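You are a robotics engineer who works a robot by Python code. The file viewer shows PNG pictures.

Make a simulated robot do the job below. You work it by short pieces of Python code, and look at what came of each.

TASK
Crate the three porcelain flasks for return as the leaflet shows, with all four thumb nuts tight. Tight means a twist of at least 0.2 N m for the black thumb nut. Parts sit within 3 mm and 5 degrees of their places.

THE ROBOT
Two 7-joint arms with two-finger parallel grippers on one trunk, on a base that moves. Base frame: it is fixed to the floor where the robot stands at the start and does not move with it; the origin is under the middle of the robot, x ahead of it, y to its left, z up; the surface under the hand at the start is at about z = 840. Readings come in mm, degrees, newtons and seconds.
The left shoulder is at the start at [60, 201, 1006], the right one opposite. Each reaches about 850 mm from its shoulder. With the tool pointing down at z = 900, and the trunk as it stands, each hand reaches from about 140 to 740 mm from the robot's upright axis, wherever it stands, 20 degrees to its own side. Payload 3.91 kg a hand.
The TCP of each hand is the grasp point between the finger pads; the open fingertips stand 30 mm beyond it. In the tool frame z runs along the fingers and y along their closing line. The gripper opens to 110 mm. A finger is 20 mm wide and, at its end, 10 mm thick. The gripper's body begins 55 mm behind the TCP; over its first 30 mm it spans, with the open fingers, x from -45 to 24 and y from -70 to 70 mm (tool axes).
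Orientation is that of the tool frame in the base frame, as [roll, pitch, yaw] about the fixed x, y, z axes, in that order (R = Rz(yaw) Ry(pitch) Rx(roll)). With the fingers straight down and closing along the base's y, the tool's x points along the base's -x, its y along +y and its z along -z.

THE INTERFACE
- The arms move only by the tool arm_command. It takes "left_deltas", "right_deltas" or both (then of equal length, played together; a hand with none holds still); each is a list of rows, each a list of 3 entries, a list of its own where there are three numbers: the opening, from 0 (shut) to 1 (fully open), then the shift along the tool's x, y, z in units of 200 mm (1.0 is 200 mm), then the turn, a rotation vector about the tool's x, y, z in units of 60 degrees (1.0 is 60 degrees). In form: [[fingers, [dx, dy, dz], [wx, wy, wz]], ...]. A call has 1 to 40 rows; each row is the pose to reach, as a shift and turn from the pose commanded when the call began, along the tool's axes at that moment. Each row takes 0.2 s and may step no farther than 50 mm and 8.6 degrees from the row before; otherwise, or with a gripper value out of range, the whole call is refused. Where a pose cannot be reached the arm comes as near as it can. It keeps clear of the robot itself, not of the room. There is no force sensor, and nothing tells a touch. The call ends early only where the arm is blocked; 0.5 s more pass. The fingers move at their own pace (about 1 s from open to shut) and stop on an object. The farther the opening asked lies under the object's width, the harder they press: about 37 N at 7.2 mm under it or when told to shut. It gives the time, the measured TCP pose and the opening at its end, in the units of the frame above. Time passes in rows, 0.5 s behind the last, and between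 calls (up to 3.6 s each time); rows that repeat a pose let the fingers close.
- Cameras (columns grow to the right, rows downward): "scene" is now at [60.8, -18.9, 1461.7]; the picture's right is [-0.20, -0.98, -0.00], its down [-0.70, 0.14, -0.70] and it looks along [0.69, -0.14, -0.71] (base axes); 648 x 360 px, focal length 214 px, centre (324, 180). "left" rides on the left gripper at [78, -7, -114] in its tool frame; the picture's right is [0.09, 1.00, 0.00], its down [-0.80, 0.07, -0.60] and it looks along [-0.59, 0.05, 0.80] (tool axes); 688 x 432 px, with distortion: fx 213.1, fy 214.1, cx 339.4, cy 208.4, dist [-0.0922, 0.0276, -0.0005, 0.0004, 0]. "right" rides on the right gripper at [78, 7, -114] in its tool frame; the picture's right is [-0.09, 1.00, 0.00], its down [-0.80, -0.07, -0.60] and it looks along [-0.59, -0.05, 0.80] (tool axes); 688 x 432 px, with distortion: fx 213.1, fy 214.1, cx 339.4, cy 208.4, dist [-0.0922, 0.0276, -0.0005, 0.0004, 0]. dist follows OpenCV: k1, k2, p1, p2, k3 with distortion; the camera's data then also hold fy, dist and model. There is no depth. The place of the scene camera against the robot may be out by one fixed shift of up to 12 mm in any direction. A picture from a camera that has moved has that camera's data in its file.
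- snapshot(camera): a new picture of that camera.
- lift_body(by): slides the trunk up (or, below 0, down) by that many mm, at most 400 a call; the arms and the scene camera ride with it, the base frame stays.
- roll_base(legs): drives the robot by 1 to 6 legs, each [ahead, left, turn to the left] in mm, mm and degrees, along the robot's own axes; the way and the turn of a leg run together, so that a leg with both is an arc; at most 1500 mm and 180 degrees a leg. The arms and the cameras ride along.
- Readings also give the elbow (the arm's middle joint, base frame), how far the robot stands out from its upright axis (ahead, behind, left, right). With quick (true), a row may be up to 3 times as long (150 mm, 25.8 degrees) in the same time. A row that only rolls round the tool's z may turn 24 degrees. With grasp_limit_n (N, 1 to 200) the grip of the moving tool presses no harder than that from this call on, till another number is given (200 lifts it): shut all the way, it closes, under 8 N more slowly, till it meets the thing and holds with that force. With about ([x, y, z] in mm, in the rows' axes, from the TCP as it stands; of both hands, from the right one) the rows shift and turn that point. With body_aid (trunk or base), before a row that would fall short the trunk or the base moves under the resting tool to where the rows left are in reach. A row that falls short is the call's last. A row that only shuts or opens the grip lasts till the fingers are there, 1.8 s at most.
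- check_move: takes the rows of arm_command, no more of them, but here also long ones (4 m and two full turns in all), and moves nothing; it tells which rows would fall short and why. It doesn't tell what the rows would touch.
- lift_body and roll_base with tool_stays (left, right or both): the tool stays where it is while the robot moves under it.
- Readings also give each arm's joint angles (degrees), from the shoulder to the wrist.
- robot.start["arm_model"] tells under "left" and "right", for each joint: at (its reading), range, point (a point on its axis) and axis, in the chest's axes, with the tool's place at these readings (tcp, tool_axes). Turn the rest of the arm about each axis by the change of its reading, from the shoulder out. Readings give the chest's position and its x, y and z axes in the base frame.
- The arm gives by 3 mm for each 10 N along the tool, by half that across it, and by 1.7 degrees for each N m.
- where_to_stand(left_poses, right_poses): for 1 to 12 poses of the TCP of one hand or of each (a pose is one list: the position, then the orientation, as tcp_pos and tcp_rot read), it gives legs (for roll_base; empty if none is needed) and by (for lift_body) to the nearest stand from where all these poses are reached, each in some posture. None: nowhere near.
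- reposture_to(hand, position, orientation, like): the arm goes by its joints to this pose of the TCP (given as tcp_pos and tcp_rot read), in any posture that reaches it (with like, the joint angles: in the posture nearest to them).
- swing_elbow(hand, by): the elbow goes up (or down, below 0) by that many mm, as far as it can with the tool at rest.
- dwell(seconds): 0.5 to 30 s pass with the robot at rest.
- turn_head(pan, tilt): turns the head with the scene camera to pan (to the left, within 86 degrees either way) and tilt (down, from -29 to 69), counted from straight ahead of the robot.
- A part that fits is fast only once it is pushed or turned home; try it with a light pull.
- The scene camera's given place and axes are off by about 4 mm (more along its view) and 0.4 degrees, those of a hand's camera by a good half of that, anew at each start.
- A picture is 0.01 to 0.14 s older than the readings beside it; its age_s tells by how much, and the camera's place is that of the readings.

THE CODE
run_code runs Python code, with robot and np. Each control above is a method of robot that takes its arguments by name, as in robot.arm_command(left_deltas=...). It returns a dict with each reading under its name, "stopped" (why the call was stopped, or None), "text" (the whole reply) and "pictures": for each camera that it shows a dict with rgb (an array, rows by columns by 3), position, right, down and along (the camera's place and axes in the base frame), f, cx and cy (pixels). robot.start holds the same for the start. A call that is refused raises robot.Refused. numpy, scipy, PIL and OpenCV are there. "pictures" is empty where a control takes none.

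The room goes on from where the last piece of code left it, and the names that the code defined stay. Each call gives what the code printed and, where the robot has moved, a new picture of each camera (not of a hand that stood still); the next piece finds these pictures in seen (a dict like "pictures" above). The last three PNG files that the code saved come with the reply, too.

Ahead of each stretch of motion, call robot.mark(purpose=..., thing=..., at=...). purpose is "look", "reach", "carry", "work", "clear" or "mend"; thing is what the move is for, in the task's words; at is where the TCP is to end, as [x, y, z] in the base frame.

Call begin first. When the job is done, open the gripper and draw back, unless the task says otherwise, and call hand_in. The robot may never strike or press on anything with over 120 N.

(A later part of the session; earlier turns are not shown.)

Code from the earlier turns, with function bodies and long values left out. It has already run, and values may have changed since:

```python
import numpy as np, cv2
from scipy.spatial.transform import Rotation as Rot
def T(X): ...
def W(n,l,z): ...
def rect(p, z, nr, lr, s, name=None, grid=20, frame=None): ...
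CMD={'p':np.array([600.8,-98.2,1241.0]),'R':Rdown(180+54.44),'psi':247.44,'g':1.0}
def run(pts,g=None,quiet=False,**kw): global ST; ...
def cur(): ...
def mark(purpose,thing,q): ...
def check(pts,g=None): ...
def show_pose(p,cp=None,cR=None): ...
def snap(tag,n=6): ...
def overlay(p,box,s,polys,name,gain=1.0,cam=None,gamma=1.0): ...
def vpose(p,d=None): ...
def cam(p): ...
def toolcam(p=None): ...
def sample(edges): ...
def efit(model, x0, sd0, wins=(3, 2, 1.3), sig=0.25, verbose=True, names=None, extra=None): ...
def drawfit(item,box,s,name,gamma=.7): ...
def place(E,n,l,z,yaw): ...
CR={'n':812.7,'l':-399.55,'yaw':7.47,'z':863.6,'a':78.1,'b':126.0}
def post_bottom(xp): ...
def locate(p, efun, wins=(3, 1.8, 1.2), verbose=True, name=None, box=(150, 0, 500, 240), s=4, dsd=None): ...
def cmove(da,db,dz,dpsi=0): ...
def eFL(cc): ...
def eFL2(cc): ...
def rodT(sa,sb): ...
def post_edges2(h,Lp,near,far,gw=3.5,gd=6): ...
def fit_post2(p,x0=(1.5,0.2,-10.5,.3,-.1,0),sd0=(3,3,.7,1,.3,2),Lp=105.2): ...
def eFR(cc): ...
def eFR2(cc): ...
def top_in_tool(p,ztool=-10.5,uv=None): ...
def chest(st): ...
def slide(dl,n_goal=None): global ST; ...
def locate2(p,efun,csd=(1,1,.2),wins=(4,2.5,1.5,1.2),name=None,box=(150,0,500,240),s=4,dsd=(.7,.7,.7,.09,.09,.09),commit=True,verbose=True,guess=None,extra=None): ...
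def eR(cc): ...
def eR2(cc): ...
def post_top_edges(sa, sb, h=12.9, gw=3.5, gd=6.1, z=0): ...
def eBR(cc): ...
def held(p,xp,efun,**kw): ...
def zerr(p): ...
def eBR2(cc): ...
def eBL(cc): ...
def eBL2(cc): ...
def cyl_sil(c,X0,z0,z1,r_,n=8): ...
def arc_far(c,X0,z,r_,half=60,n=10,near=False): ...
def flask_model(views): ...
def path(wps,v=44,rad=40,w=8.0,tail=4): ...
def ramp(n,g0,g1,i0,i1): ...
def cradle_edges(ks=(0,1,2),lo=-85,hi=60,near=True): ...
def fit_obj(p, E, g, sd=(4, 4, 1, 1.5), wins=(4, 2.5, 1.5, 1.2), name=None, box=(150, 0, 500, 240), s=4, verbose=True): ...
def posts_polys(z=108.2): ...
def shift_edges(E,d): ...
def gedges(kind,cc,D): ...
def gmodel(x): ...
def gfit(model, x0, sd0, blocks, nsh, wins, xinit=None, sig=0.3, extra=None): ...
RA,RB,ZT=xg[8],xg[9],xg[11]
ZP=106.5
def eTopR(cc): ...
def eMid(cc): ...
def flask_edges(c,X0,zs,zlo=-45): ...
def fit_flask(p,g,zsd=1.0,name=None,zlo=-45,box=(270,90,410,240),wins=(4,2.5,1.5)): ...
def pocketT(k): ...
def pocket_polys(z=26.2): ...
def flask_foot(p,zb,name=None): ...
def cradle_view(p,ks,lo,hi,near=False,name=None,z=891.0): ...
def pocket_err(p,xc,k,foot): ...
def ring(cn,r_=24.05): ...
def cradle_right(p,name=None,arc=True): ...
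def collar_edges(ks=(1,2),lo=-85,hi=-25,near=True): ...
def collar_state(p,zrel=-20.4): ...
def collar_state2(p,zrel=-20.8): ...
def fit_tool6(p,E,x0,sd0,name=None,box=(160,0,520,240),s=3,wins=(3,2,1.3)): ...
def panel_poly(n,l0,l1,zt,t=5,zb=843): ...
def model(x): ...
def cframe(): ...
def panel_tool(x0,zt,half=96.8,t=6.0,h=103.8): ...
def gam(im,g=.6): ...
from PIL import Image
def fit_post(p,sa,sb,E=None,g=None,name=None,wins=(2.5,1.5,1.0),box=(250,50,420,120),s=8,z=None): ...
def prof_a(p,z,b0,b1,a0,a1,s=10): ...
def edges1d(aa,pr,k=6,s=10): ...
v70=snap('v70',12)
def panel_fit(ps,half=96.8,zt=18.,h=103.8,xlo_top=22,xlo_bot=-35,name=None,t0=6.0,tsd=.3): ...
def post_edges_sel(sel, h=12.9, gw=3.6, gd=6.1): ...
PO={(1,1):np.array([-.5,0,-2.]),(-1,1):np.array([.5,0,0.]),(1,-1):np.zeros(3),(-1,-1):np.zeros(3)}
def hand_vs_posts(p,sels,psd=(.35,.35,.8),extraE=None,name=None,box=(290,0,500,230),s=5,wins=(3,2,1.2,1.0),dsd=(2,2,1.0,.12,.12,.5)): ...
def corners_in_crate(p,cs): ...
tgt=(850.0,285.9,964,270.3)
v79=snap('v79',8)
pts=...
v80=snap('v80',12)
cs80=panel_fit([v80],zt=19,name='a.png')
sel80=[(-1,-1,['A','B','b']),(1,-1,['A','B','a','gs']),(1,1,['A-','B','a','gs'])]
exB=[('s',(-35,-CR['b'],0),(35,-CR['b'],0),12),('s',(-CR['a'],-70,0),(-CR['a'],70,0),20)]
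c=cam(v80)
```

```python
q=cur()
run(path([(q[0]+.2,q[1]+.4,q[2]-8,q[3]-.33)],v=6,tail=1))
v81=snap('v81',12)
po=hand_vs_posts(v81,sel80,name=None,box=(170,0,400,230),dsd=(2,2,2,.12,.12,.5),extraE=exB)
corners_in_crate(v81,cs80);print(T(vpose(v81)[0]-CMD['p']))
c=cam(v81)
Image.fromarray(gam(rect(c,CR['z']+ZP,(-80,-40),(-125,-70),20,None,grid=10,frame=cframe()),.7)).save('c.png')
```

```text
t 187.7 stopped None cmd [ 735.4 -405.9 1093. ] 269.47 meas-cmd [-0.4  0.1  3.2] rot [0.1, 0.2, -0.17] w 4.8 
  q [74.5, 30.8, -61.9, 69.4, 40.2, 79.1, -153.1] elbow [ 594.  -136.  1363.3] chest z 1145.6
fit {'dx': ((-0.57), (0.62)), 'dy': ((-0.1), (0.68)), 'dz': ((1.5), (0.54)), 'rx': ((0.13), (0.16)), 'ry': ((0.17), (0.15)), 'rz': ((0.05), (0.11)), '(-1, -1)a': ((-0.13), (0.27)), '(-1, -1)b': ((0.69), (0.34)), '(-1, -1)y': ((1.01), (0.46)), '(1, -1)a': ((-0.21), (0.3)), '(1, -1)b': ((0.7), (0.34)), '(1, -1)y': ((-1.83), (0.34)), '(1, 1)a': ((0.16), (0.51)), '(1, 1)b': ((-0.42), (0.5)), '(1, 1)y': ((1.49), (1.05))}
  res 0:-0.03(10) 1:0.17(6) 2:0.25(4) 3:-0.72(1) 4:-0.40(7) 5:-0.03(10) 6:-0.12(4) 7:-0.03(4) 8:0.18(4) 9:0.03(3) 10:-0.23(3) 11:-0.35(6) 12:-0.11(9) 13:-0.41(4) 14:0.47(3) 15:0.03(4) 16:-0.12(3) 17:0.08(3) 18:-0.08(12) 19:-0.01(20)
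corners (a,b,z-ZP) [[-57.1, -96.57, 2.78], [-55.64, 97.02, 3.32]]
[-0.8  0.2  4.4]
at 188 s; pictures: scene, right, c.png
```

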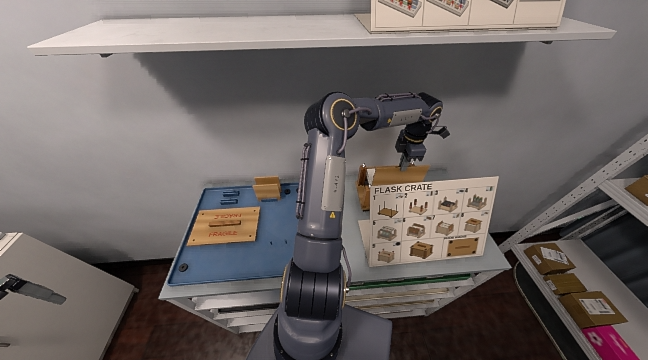

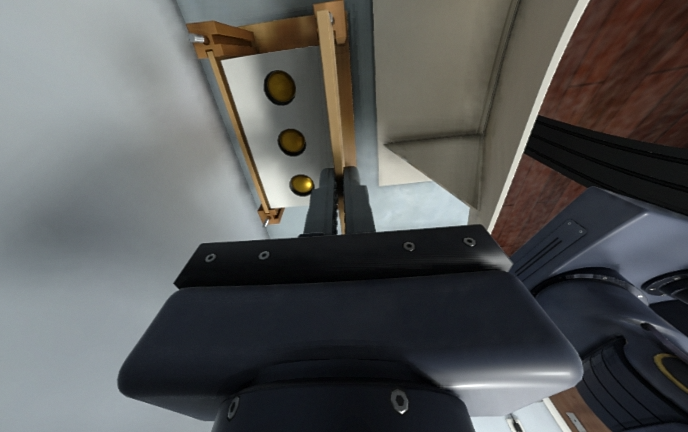

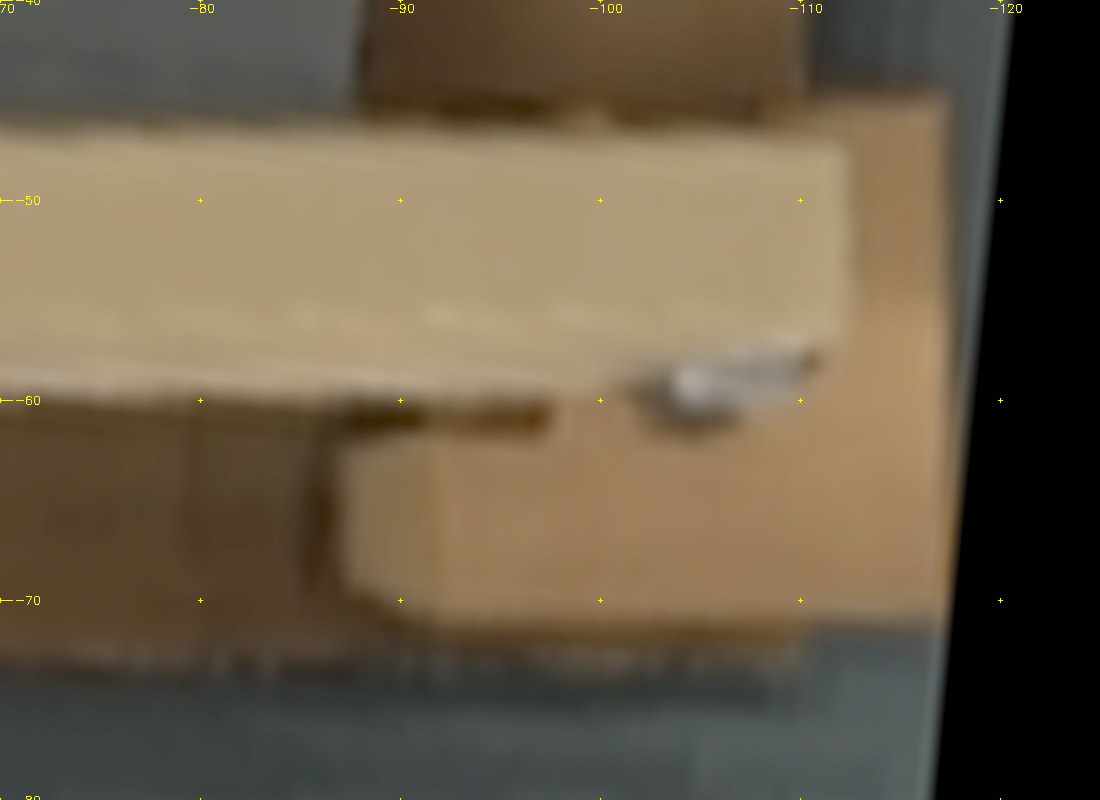

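```python
q=cur()
run([q+np.array(d) for d in[(-1.1,0,-1.0,.12),(-1.2,0,-3.0,.12),(-1.2,0,-5.0,.12),(-1.2,0,-6.3,.12)]])
v82=snap('v82',12)
po=hand_vs_posts(v82,sel80,name=None,box=(170,0,400,230),dsd=(2,2,2,.12,.12,.5),extraE=exB)
corners_in_crate(v82,cs80);print(T(vpose(v82)[0]-CMD['p']))
i1=overlay(v81,(305,0,365,60),12,panel_tool(.85,19),None,cam=toolcam(v70),gamma=.7)
i2=overlay(v82,(305,0,365,60),12,panel_tool(.85,19),None,cam=toolcam(v70),gamma=.7)
Image.fromarray(np.hstack([i1,i2])).save('a.png')
```

```text
t 188.7 stopped None cmd [ 734.2 -405.9 1086.7] 269.59 meas-cmd [-2.1  1.   3.8] rot [0.1, 0.1, -0.29] w 4.8 
  q [74.1, 30.8, -61.7, 70.6, 40.2, 77.9, -153.5] elbow [ 594.5 -130.  1361.6] chest z 1145.6
fit {'dx': ((0.38), (0.65)), 'dy': ((-1.51), (0.77)), 'dz': ((0.41), (0.72)), 'rx': ((0.3), (0.18)), 'ry': ((0.16), (0.16)), 'rz': ((-0.12), (0.11)), '(-1, -1)a': ((-0.31), (0.33)), '(-1, -1)b': ((0.47), (0.39)), '(-1, -1)y': ((2.16), (0.45)), '(1, -1)a': ((-0.8), (0.48)), '(1, -1)b': ((0.37), (0.36)), '(1, -1)y': ((-2.49), (0.32)), '(1, 1)a': ((0.08), (0.53)), '(1, 1)b': ((-1.09), (0.72)), '(1, 1)y': ((2.91), (0.96))}
  res 0:0.00(9) 1:0.11(1) 2:0.13(4) 3:0.37(2) 4:-0.22(7) 5:-0.06(10) 6:-0.02(4) 7:0.07(4) 8:0.31(4) 9:0.01(3) 10:-0.15(3) 11:-0.18(6) 12:-0.07(10) 13:-0.05(3) 14:0.64(3) 15:0.09(4) 16:-0.27(3) 17:0.07(3) 18:-0.01(12) 19:-0.05(20)
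corners (a,b,z-ZP) [[-59.47, -95.98, -3.82], [-57.69, 97.61, -2.95]]
[-1.7  0.6  4.3]
at 189 s; pictures: scene, right, a.png
```

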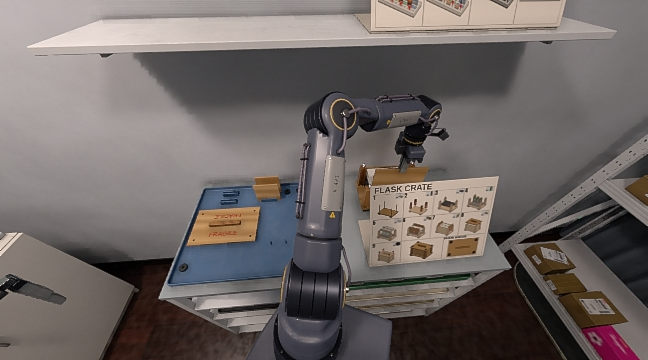

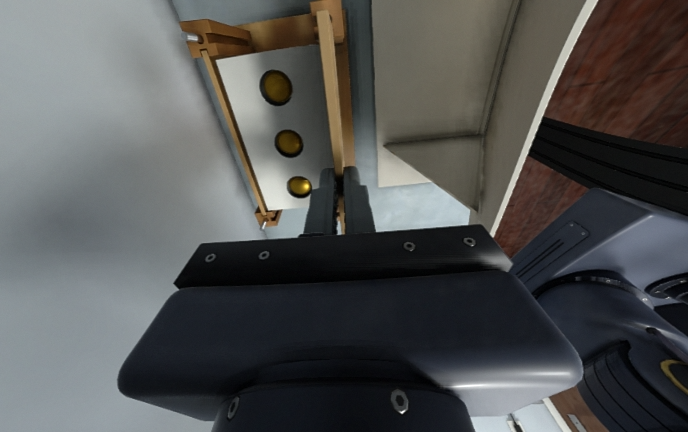

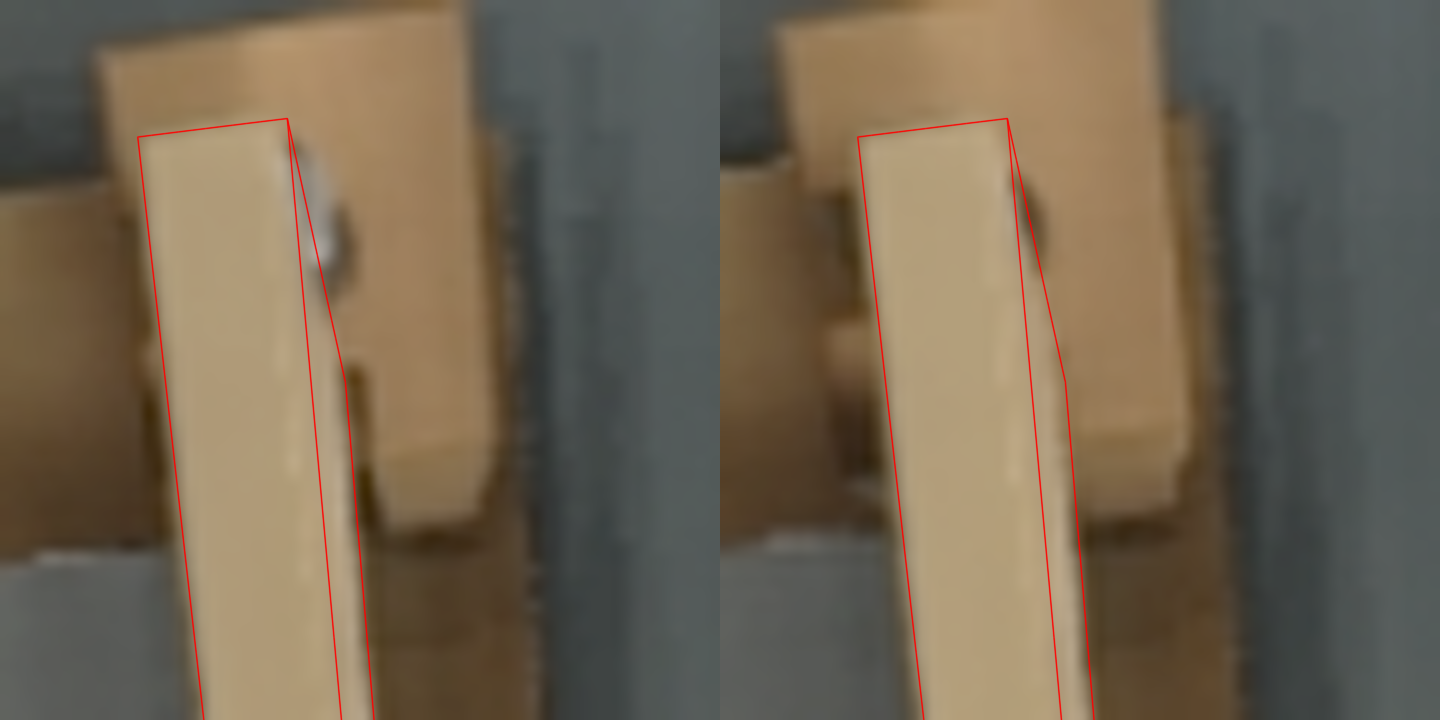

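```python
run(path([(734.9,-406.3,1070,269.8)],v=8,tail=1))
v83=snap('v83',6);print(zerr(v83))
i1=overlay(v83,(280,0,400,120),8,panel_tool(.85,19),'a.png',cam=toolcam(v70),gamma=.7)
```

```text
t 189.7 stopped None cmd [ 734.9 -406.3 1070. ] 269.8 meas-cmd [-3.6  0.6  3.7] rot [0.1, 0.1, -0.1] w 4.8 
  q [74.4, 31.9, -60.7, 71.8, 40.8, 75.8, -154.5] elbow [ 600.2 -130.5 1354.6] chest z 1145.6
3.999679554480281
at 190 s; pictures: scene, right, a.png
```

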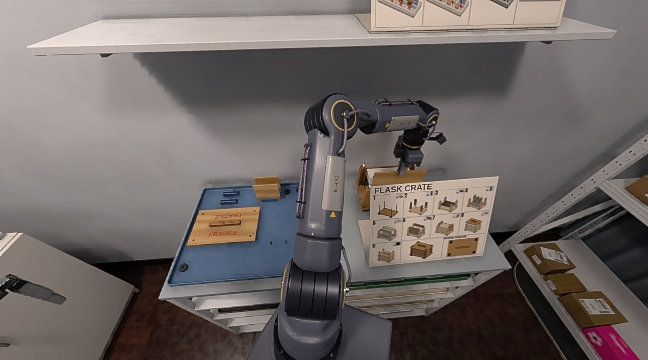

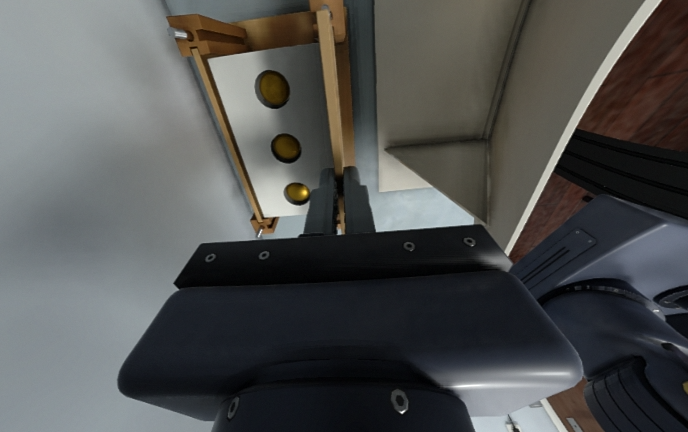

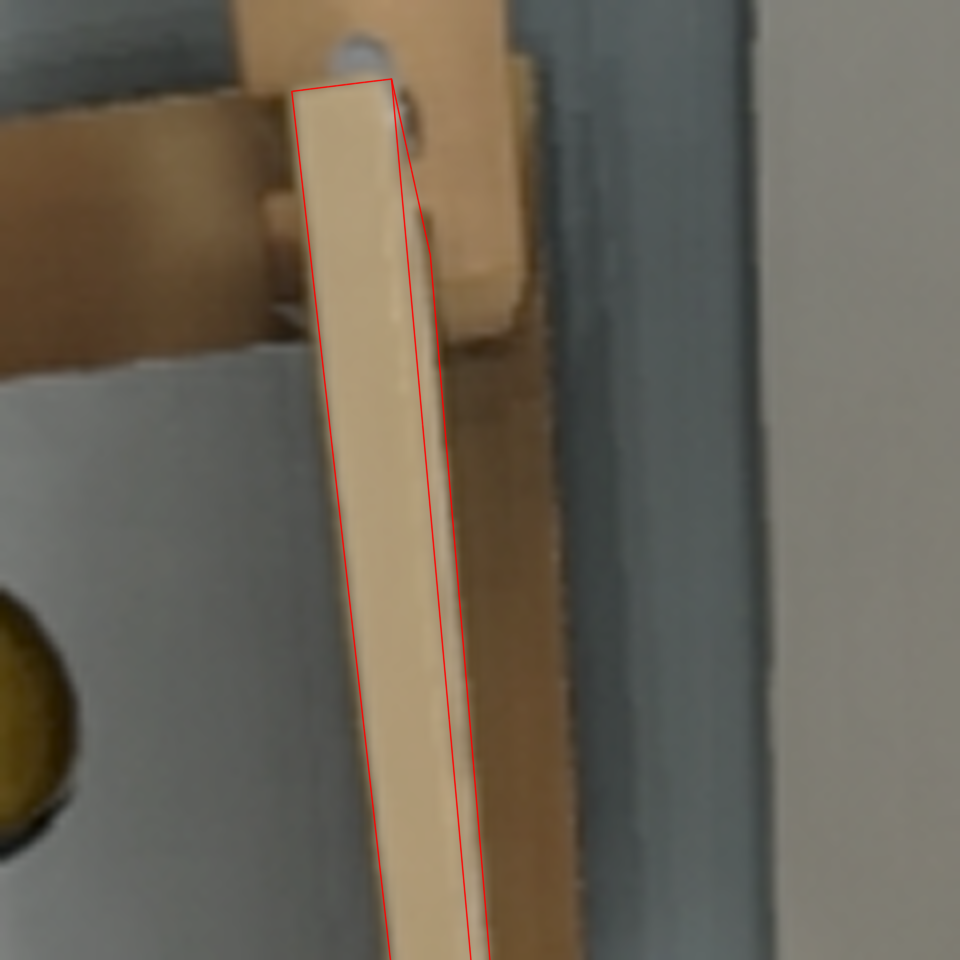

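```python
pts=path([(735.2,-406.5,995.3,269.8)],v=18,tail=2);print(len(pts),check(pts)[:200])
run(pts)
v84=snap('v84',4);e=zerr(v84);print(e)
if e<5.5:
    q=cur();mark('clear','second long wall panel',q)
    run([q],g=0.22)
v85=snap('v85',8)
i1=overlay(v85,(120,0,420,240),4,panel_tool(.85,30),'a.png',cam=toolcam(v70),gamma=.7)
```

```text
6 every row is in reach
t 191.2 stopped None cmd [ 735.2 -406.5  995.3] 269.8 meas-cmd [-1.8 -0.6  2.6] rot [0.1, 0.2, -0.1] w 4.8 
  q [76.6, 38.7, -56.8, 75.4, 46.2, 67.6, -157.7] elbow [ 623.3 -140.2 1323.4] chest z 1145.2
2.7021225574638947
t 192.0 stopped None cmd [ 735.2 -406.5  995.3] 269.8 meas-cmd [-1.4 -0.2  2.9] rot [0.0, 0.1, -0.1] w 24.2 
  q [76.5, 38.7, -56.8, 75.3, 46.1, 67.6, -157.6] elbow [ 623.3 -140.2 1323.4] chest z 1145.2
at 192 s; pictures: scene, right, a.png
```

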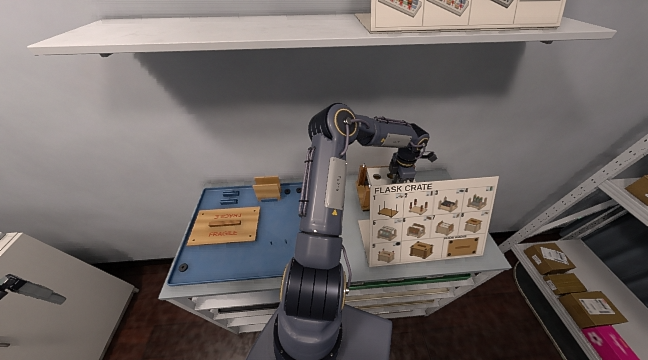

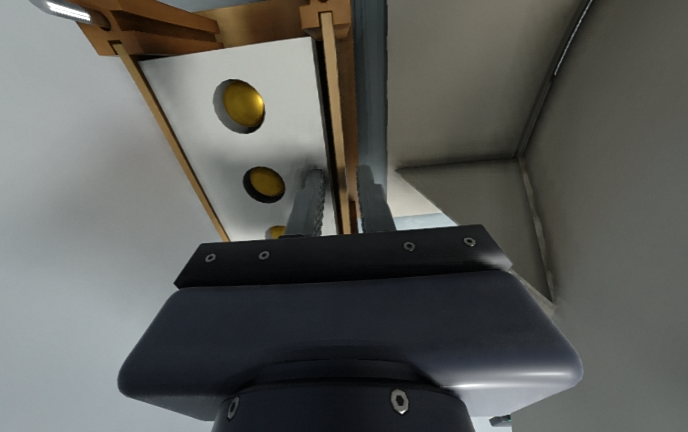

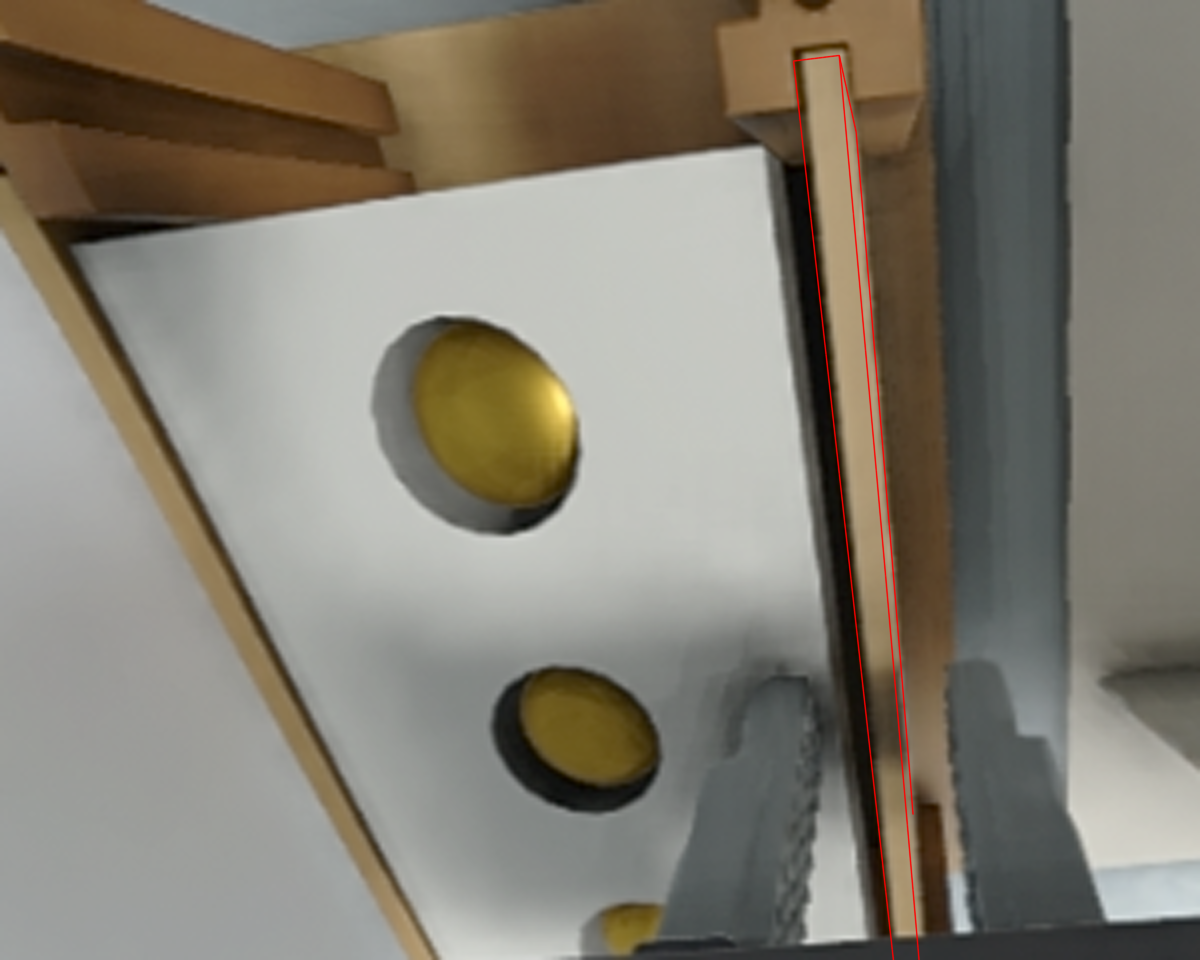

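```python
mark('reach','short wall panel',(805,111,964))
pts=path([(735.2,-406.5,1046,269.8),(750,-270,1046,270),(802,75,1015,270),(805,111,995,270)],rad=[25,60,20],tail=4);print(len(pts),check(pts)[:200])
run(pts,g=ramp(len(pts),.22,.3,2,8))
v86=snap('v86',8)
overlay(v86,(200,0,480,240),4,[[W(802.5+s*3,111+t*50,947) for s,t in[(1,1),(1,-1),(-1,-1),(-1,1),(1,1)]],[W(847.5+s*3,111+t*50,947) for s,t in[(1,1),(1,-1),(-1,-1),(-1,1),(1,1)]]],'a.png',cam=cam(v86))
```

```text
17 every row is in reach
t 195.7 stopped None cmd [805. 111. 995.] 270.0 meas-cmd [-3.4 -0.   0.1] rot [-0.1, -0.4, 0.2] w 33.1 
  q [4.7, 47.7, -66.4, 79.9, 35.8, 61.2, -91.3] elbow [ 528.2  115.4 1354.2] chest z 1144.7
at 196 s; pictures: scene, right, a.png
```

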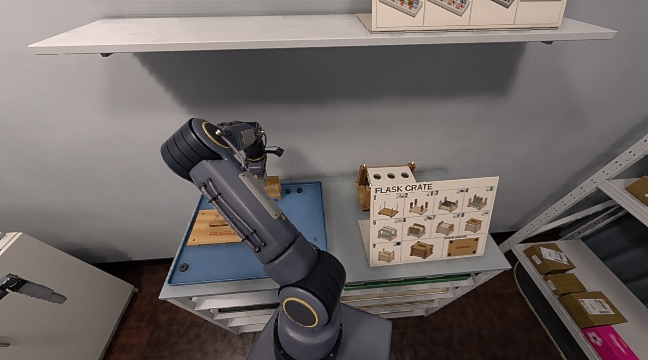

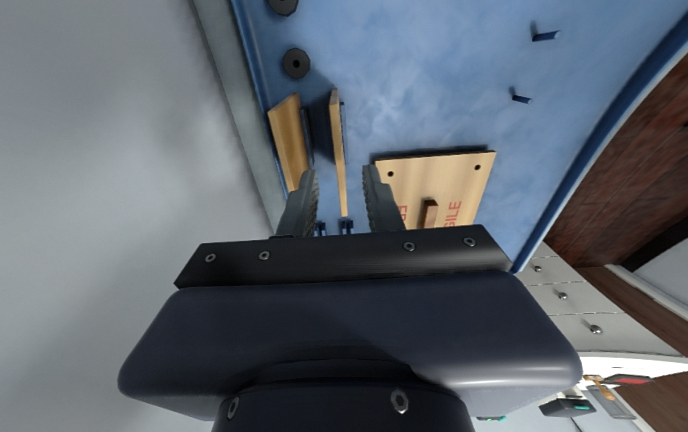

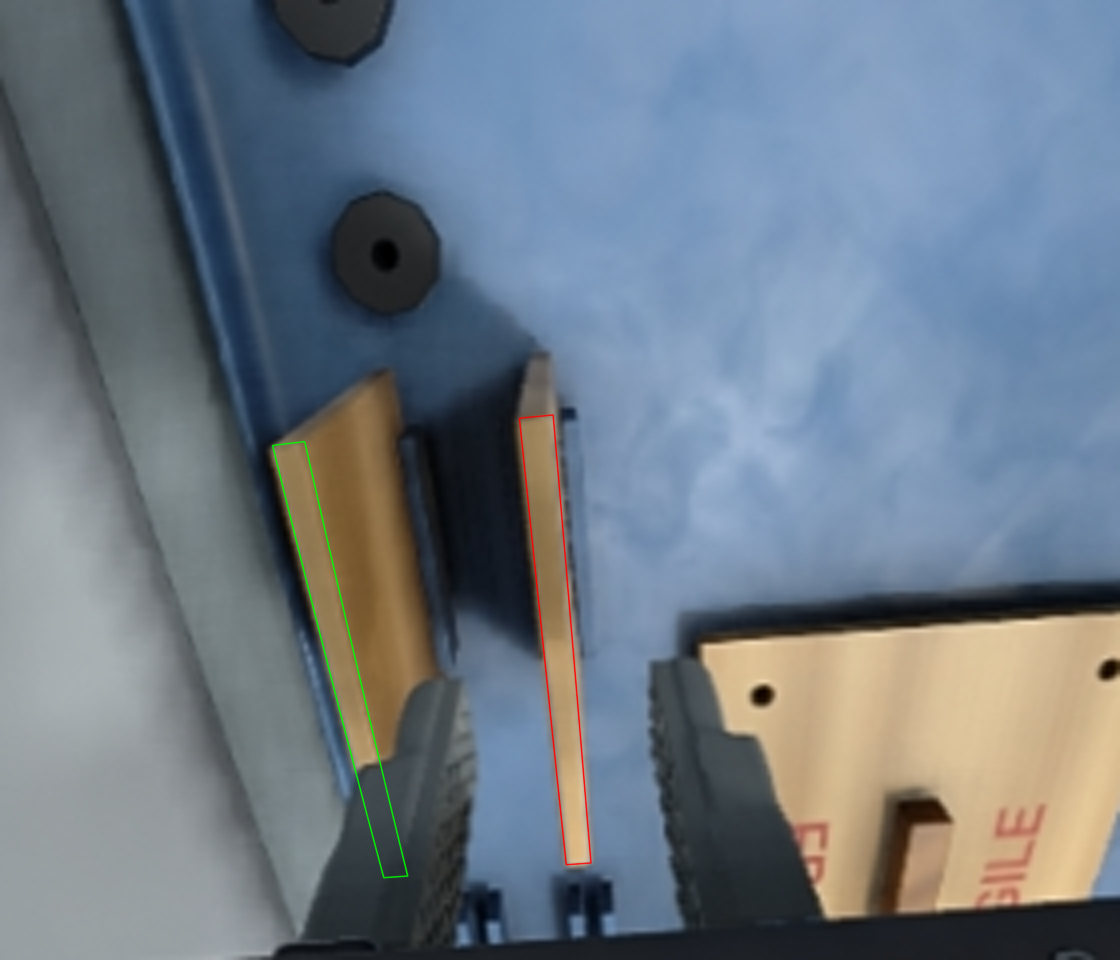

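```python
c=cam(v86)
def mdl(x):
    n,l,half,yaw=x
    E=[('s',(3,-half+4,0),(3,half-4,0),30),('s',(-3,-half+4,0),(-3,half-4,0),30),('s',(-2,-half,0),(2,-half,0),5),('s',(-2,half,0),(2,half,0),5),('s',(-2,-half,-103.8),(2,-half,-103.8),5)]
    return [(c,*place(E,n,l,947,yaw))]
x=efit(mdl,[802.5,111,50,0],[3,3,2,1],names='n l half yaw'.split(),wins=(2,1.5,1.2));drawfit(mdl(x)[0],(300,70,380,230),6,'a.png')
print(T(vpose(v86)[0]),T(vpose(v86)[0]-CMD['p']))
```

```text
fit {'n': ((802.13), (0.04)), 'l': ((111.49), (0.09)), 'half': ((50.3), (0.09)), 'yaw': ((-0.13), (0.08))}
  res 0:-0.21(25) 1:0.21(30) 2:-0.01(5) 3:0.08(5) 4:-0.06(5)
[802.4 111.3 995.6] [-2.6  0.3  0.6]
at 196 s; pictures: a.png
```

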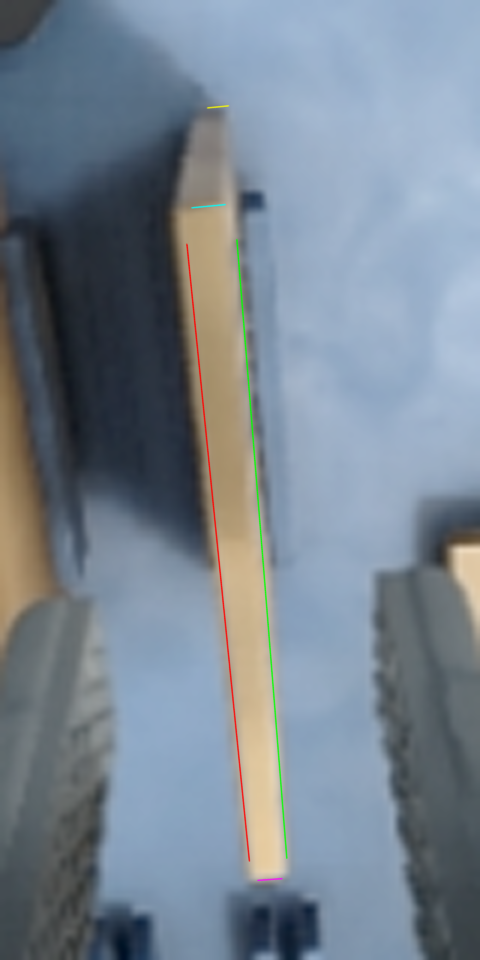

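```python
tgt=(804.7,110.8,964,269.9)
pts=path([tgt],v=16,tail=1)
run(pts+[np.array(tgt)],g=ramp(len(pts),.28,.16,0,len(pts)-1)+[0.0],grasp_limit_n=30)
v87=snap('v87',10);show_pose(v87);print(T(vpose(v87)[0]))
def spanel_fit(ps,half=49.8,zt=18.,h=103.8,name=None,g=None):
    def model(x):
        x0,y0,rx,ry,rz,t=x;Rp=Rot.from_rotvec(np.radians([rx,ry,rz])).as_matrix()
        E=[('s',(20,-t/2,0),(half-2,-t/2,0),20),('s',(-30,t/2,h),(half-4,t/2,h),30),('s',(half,-t/2+1,0),(half,t/2-1,0),6),('s',(half,-t/2+1,h),(half,t/2-1,h),4),('s',(half,-t/2,8),(half,-t/2,h-10),14)]
        X,Tn,ID=sample(E);return [(toolcam(p),X@Rp.T+[x0,y0,zt],Tn@Rp.T,ID) for p in ps]
    x=efit(model,g if g is not None else [0,0,0,0,0,5.75],[2,.3,.3,.4,.3,.3],wins=(1.8,1.2,1.0),names='x0 y0 rx ry rz t'.split())
    if name: drawfit(model(x)[-1],(300,60,380,190),8,name)
    Rp=Rot.from_rotvec(np.radians(x[2:5])).as_matrix()
    cs=np.array([(half,0,h),(-half,0,h)])@Rp.T+[x[0],x[1],zt]
    print('bottom corners (tool)',np.round(cs,2).tolist());return cs
cs87=spanel_fit([v87],name='a.png')
```

```text
t 197.7 stopped None cmd [804.7 110.8 964. ] 269.9 meas-cmd [-2.9  0.   2.8] rot [0.0, 0.0, -0.2] w 4.8 
  q [7.0, 49.7, -63.6, 80.9, 37.6, 57.5, -92.1] elbow [ 534.7  120.2 1342.9] chest z 1144.7
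cam-derived tcp-cmd [-2.   1.6  2.2] rotvec(n,l,z) [0.05, -0.01, -0.14]
[802.3 111.6 966.5]
fit {'x0': ((-0.35), (0.06)), 'y0': ((-0.33), (0.09)), 'rx': ((0.05), (0.08)), 'ry': ((0.08), (0.07)), 'rz': ((-0.37), (0.14)), 't': ((5.13), (0.2))}
  res 0:0.01(20) 1:0.04(30) 2:0.00(6) 3:0.04(4) 4:-0.01(14)
bottom corners (tool) [[49.59, -0.73, 121.73], [-50.01, -0.1, 121.87]]
at 198 s; pictures: scene, right, a.png
```

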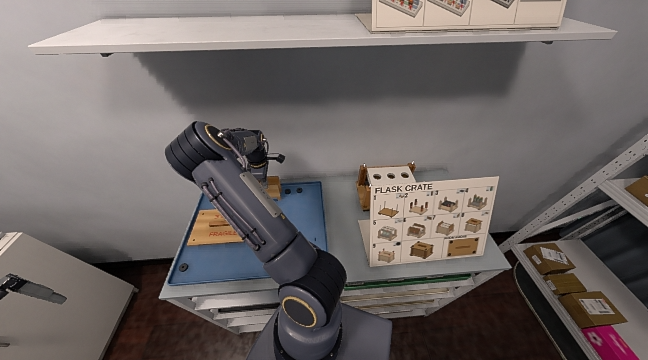

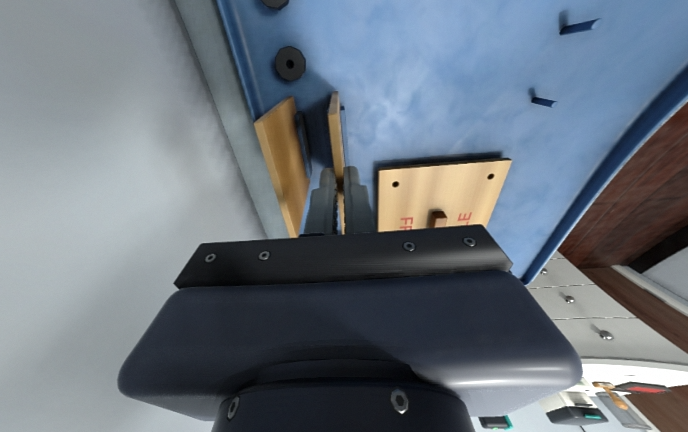

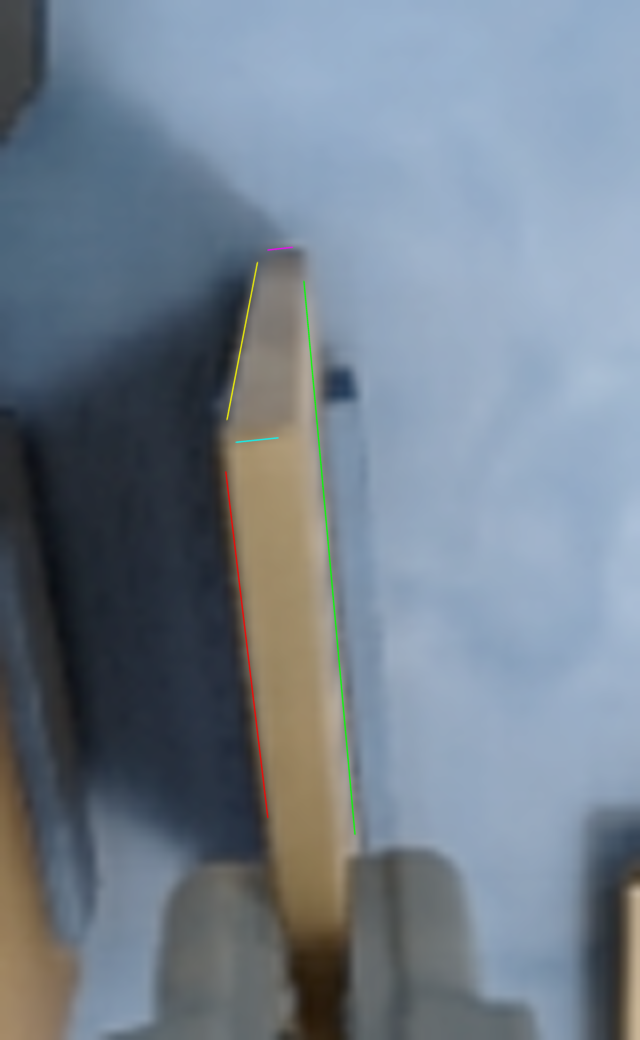

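```python
mark('carry','short wall panel',(793,-301.8,996))
pts=path([(804.7,110.8,1012,269.9),(795,20,1078,258),(793,-270,1124,184),(793,-301.8,1120,179.8),(793,-301.8,1101,179.8)],rad=[14,50,15,8],tail=4,v=42);print(len(pts),check(pts)[:200]);print(np.round(pts,1))
run(pts)
v88=snap('v88',12);show_pose(v88)
overlay(v88,(200,20,480,240),5,posts_polys(ZP),'a.png',cam=cam(v88),gamma=.7)
```

```text
17 every row is in reach
[[ 804.7  110.8  985.   269.9]
 [ 803.2   97.1 1022.   268.1]
 [ 799.6   63.3 1046.5  263.7]
 [ 796.6   27.6 1068.3  258.1]
 [ 795.    -9.6 1081.7  250.2]
 [ 794.6  -41.7 1087.8  242.2]
 [ 794.4  -73.1 1092.8  234.2]
 [ 794.1 -104.4 1097.7  226.3]
 [ 793.9 -135.8 1102.7  218.3]
 [ 793.7 -167.1 1107.7  210.3]
 [ 793.5 -198.4 1112.6  202.3]
 [ 793.3 -229.8 1117.6  194.3]
 [ 793.1 -261.4 1122.5  186.3]
 [ 793.  -289.1 1121.6  181.5]
 [ 793.  -301.8 1112.6  179.8]
 [ 793.  -301.8 1103.7  179.8]
 [ 793.  -301.8 1101.   179.8]]
t 201.6 stopped None cmd [ 793.  -301.8 1101. ] 179.8 meas-cmd [-1.   1.6  3.6] rot [0.0, 0.2, 0.0] w 4.8 
  q [50.0, 35.7, -81.1, 71.5, 46.6, 82.6, -54.3] elbow [ 604.9  -46.2 1352.1] chest z 1144.1
cam-derived tcp-cmd [-0.4  1.1  4.5] rotvec(n,l,z) [-0.04, -0.24, -0.11]
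at 202 s; pictures: scene, right, a.png
```

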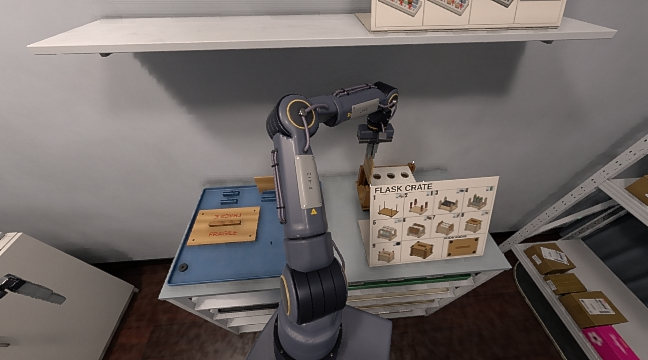

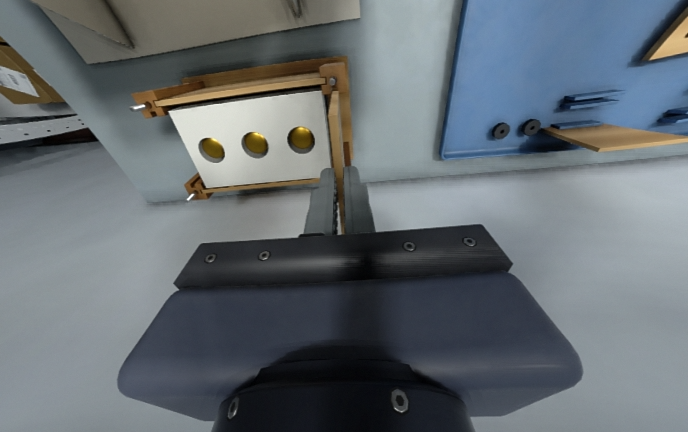

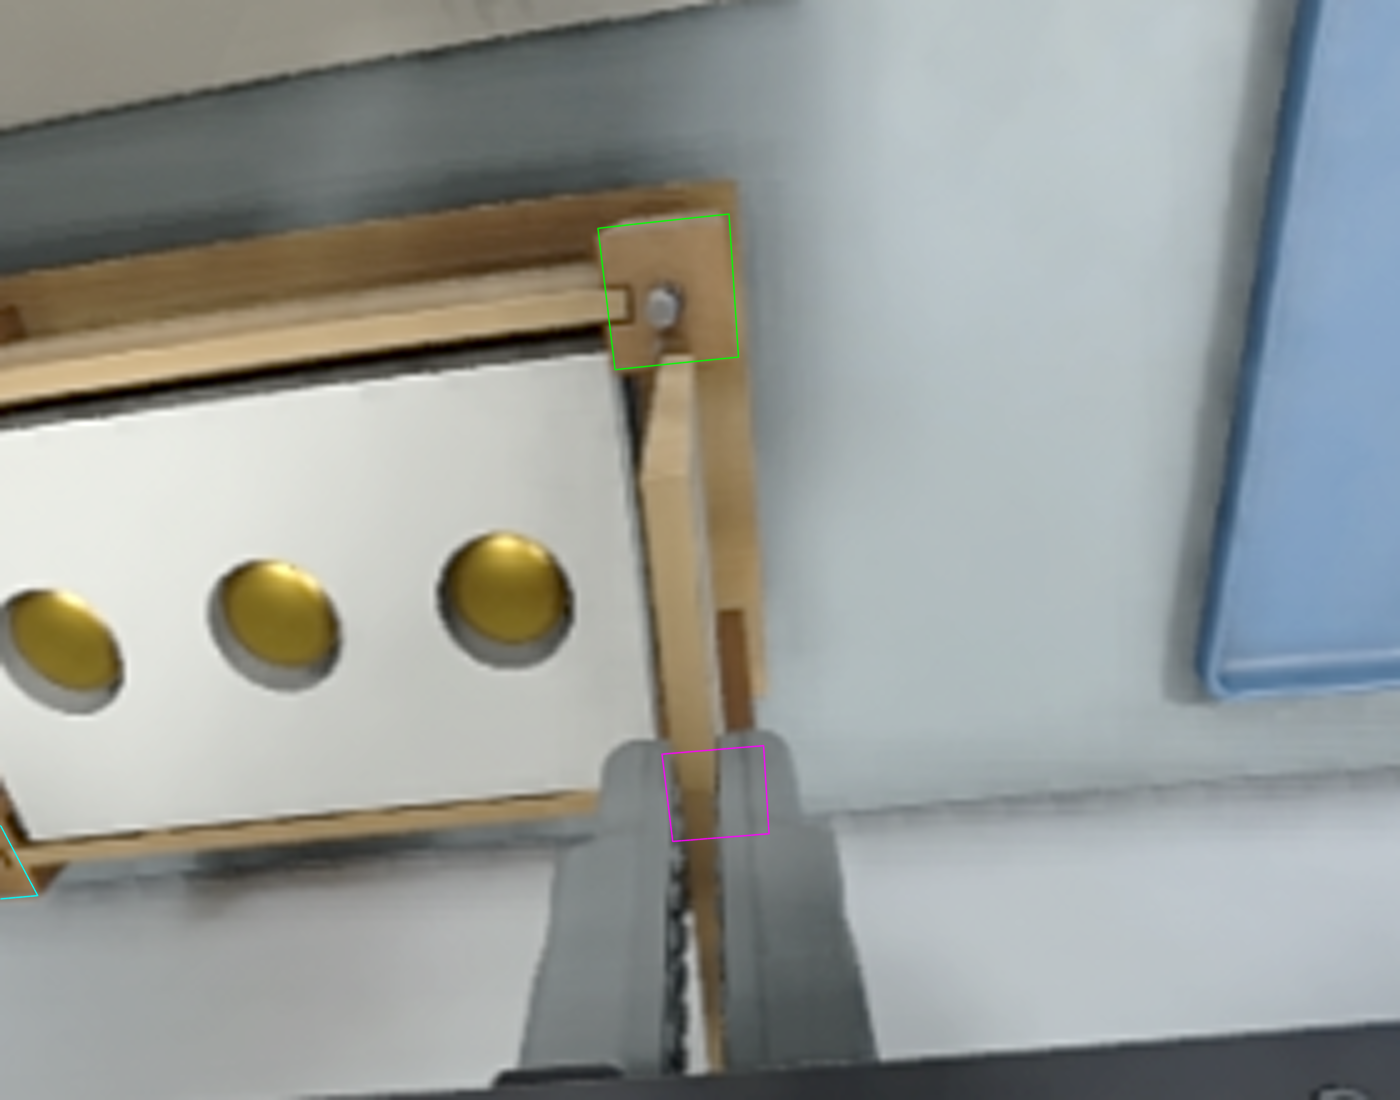

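```python
cs88=spanel_fit([v88]);csb=spanel_fit([v87,v88])
sel88=[(-1,1,['A','B','gl','b']),(-1,-1,['A','B']),(1,-1,['A','B'])]
PO[(-1,1)]=np.array([.3,0,0]);PO[(1,-1)]=np.array([-.2,0,-1.5]);PO[(-1,-1)]=np.array([-.2,0,1.])
exL=[('s',(-CR['a'],-90,0),(-CR['a'],118,0),40),('s',(-72,CR['b'],0),(70,CR['b'],0),25),('c',(-RA,RB,ZT),1.9,0,360,10),
     ('s',(-RA+2.9,-85,104),(-RA+2.9,85,104),30),('s',(RA-2.9,-85,104),(RA-2.9,60,104),20)]
po=hand_vs_posts(v88,sel88,name='b.png',box=(120,40,380,220),dsd=(2,2,2,.12,.12,.5),extraE=exL,wins=(2.5,1.5,1.2,1.))
corners_in_crate(v88,csb);print(T(vpose(v88)[0]-CMD['p']))
c=cam(v88)
Image.fromarray(rect(c,CR['z']+ZP,(-76,-30),(82,128),20,None,grid=10,frame=cframe())).save('c.png')
```

```text
fit {'x0': ((-0.58), (0.07)), 'y0': ((0.15), (0.09)), 'rx': ((0.28), (0.08)), 'ry': ((0.25), (0.08)), 'rz': ((-0.28), (0.13)), 't': ((5.89), (0.17))}
  res 0:-0.08(20) 1:-0.00(28) 2:-0.02(6) 3:0.02(4) 4:0.09(14)
bottom corners (tool) [[49.67, -0.6, 121.58], [-49.93, -0.11, 122.02]]
fit {'x0': ((-0.44), (0.06)), 'y0': ((-0.08), (0.07)), 'rx': ((0.15), (0.06)), 'ry': ((0.16), (0.06)), 'rz': ((-0.33), (0.11)), 't': ((5.54), (0.14))}
  res 0:0.10(20) 1:0.26(29) 2:0.20(6) 3:0.00(4) 4:-0.00(14)
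  res 0:-0.21(20) 1:-0.16(28) 2:-0.43(6) 3:0.05(4) 4:0.07(14)
bottom corners (tool) [[49.64, -0.64, 121.66], [-49.96, -0.06, 121.93]]
fit {'dx': ((-2.02), (0.17)), 'dy': ((0.75), (0.38)), 'dz': ((3.69), (0.28)), 'rx': ((0.18), (0.09)), 'ry': ((-0.4), (0.05)), 'rz': ((-0.02), (0.03)), '(-1, 1)a': ((-1.9), (0.13)), '(-1, 1)b': ((0.19), (0.19)), '(-1, 1)y': ((2.41), (0.53)), '(-1, -1)a': ((-0.8), (0.13)), '(-1, -1)b': ((0.36), (0.24)), '(-1, -1)y': ((0.88), (0.54)), '(1, -1)a': ((0.59), (0.21)), '(1, -1)b': ((-0.38), (0.28)), '(1, -1)y': ((-1.76), (0.67))}
  res 0:0.19(10) 1:0.11(8) 2:-0.02(4) 3:0.93(1) 4:0.51(3) 5:-0.23(4) 6:-0.51(3) 7:0.03(10) 8:0.00(9) 9:-0.02(10) 10:-0.03(9) 11:0.01(38) 12:-0.04(25) 13:-0.47(6) 14:-0.04(30) 15:0.09(20)
corners (a,b,z-ZP) [[-49.32, 106.37, 15.05], [50.27, 106.77, 15.77]]
[-2.8  1.6  7.8]
at 202 s; pictures: b.png, c.png
```

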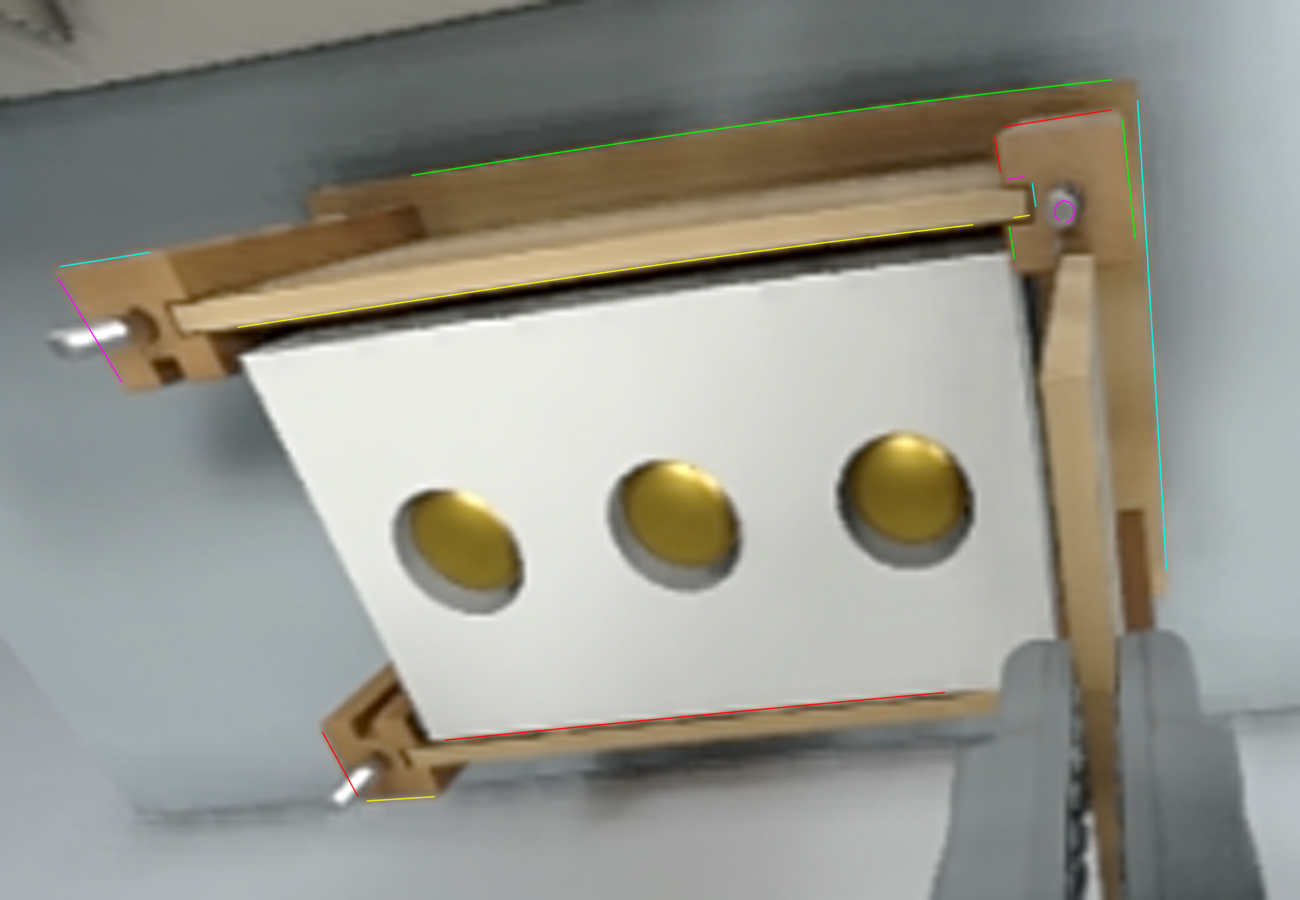

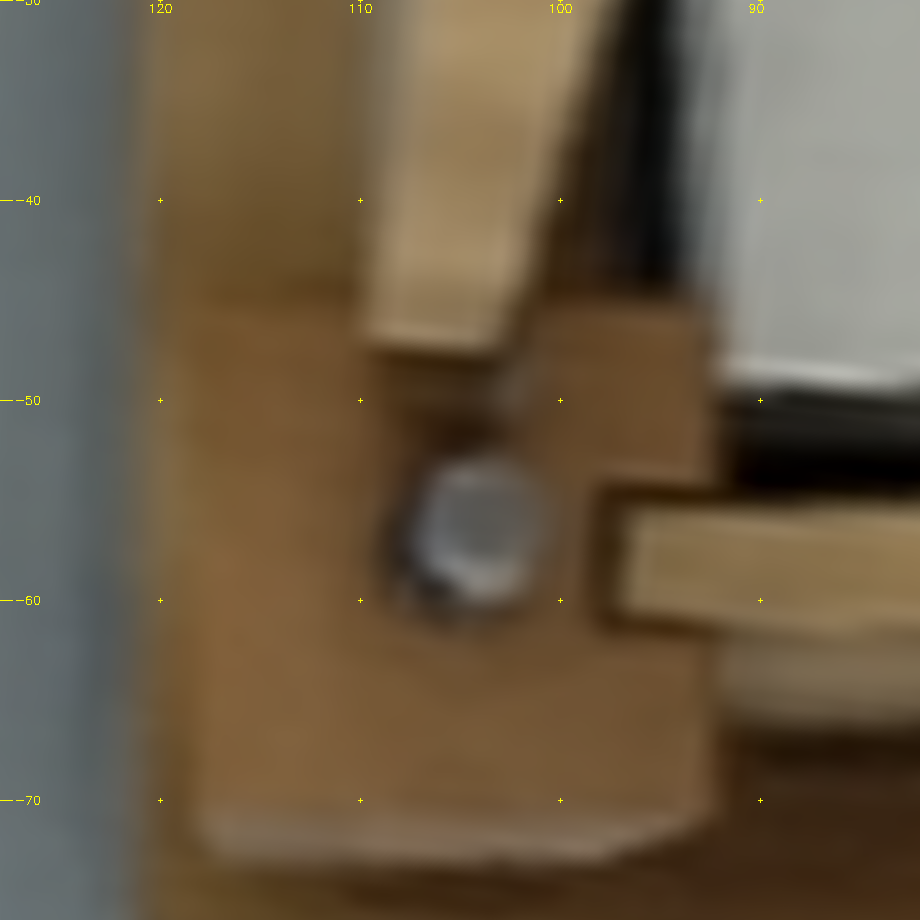

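```python
sel88=[(-1,1,['gl','a-']),(-1,-1,['A','B']),(1,-1,['A','B'])]
exL=[('s',(-CR['a'],-90,0),(-CR['a'],118,0),40),('s',(-72,CR['b'],0),(70,CR['b'],0),25),('c',(-RA,RB,ZT),2.6,0,360,12),
     ('s',(-RA+2.9,-85,104),(-RA+2.9,85,104),20),('s',(RA+2.9,-85,104),(RA+2.9,0,104),10)]
po=hand_vs_posts(v88,sel88,name='b.png',box=(120,40,380,220),dsd=(2,2,1.5,.1,.1,.5),extraE=exL,wins=(2.,1.5,1.2,1.))
corners_in_crate(v88,csb);print(T(vpose(v88)[0]-CMD['p']))
c=cam(v88)
Image.fromarray(gam(rect(c,CR['z']+ZP,(-76,-30),(82,128),20,None,grid=5,frame=cframe()),.8)).save('c.png')
```

```text
fit {'dx': ((-1.02), (0.16)), 'dy': ((1.43), (0.22)), 'dz': ((-0.02), (0.36)), 'rx': ((0.04), (0.06)), 'ry': ((-0.19), (0.05)), 'rz': ((-0.1), (0.04)), '(-1, 1)a': ((0.18), (0.2)), '(-1, 1)b': ((-0.99), (0.19)), '(-1, 1)y': ((0.2), (0.79)), '(-1, -1)a': ((-0.75), (0.14)), '(-1, -1)b': ((3.54), (0.34)), '(-1, -1)y': ((0.94), (0.52)), '(1, -1)a': ((-1.1), (0.23)), '(1, -1)b': ((2.76), (0.4)), '(1, -1)y': ((-1.83), (0.69))}
  res 0:-0.07(4) 1:0.65(3) 2:-0.28(2) 3:-0.43(4) 4:0.02(10) 5:0.07(8) 6:0.03(10) 7:0.06(9) 8:-0.00(38) 9:-0.04(25) 10:-0.23(11) 11:-0.05(20) 12:-0.18(10)
corners (a,b,z-ZP) [[-48.87, 106.93, 11.49], [50.73, 107.2, 11.91]]
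[-2.   2.5  4. ]
at 202 s; pictures: b.png, c.png
```

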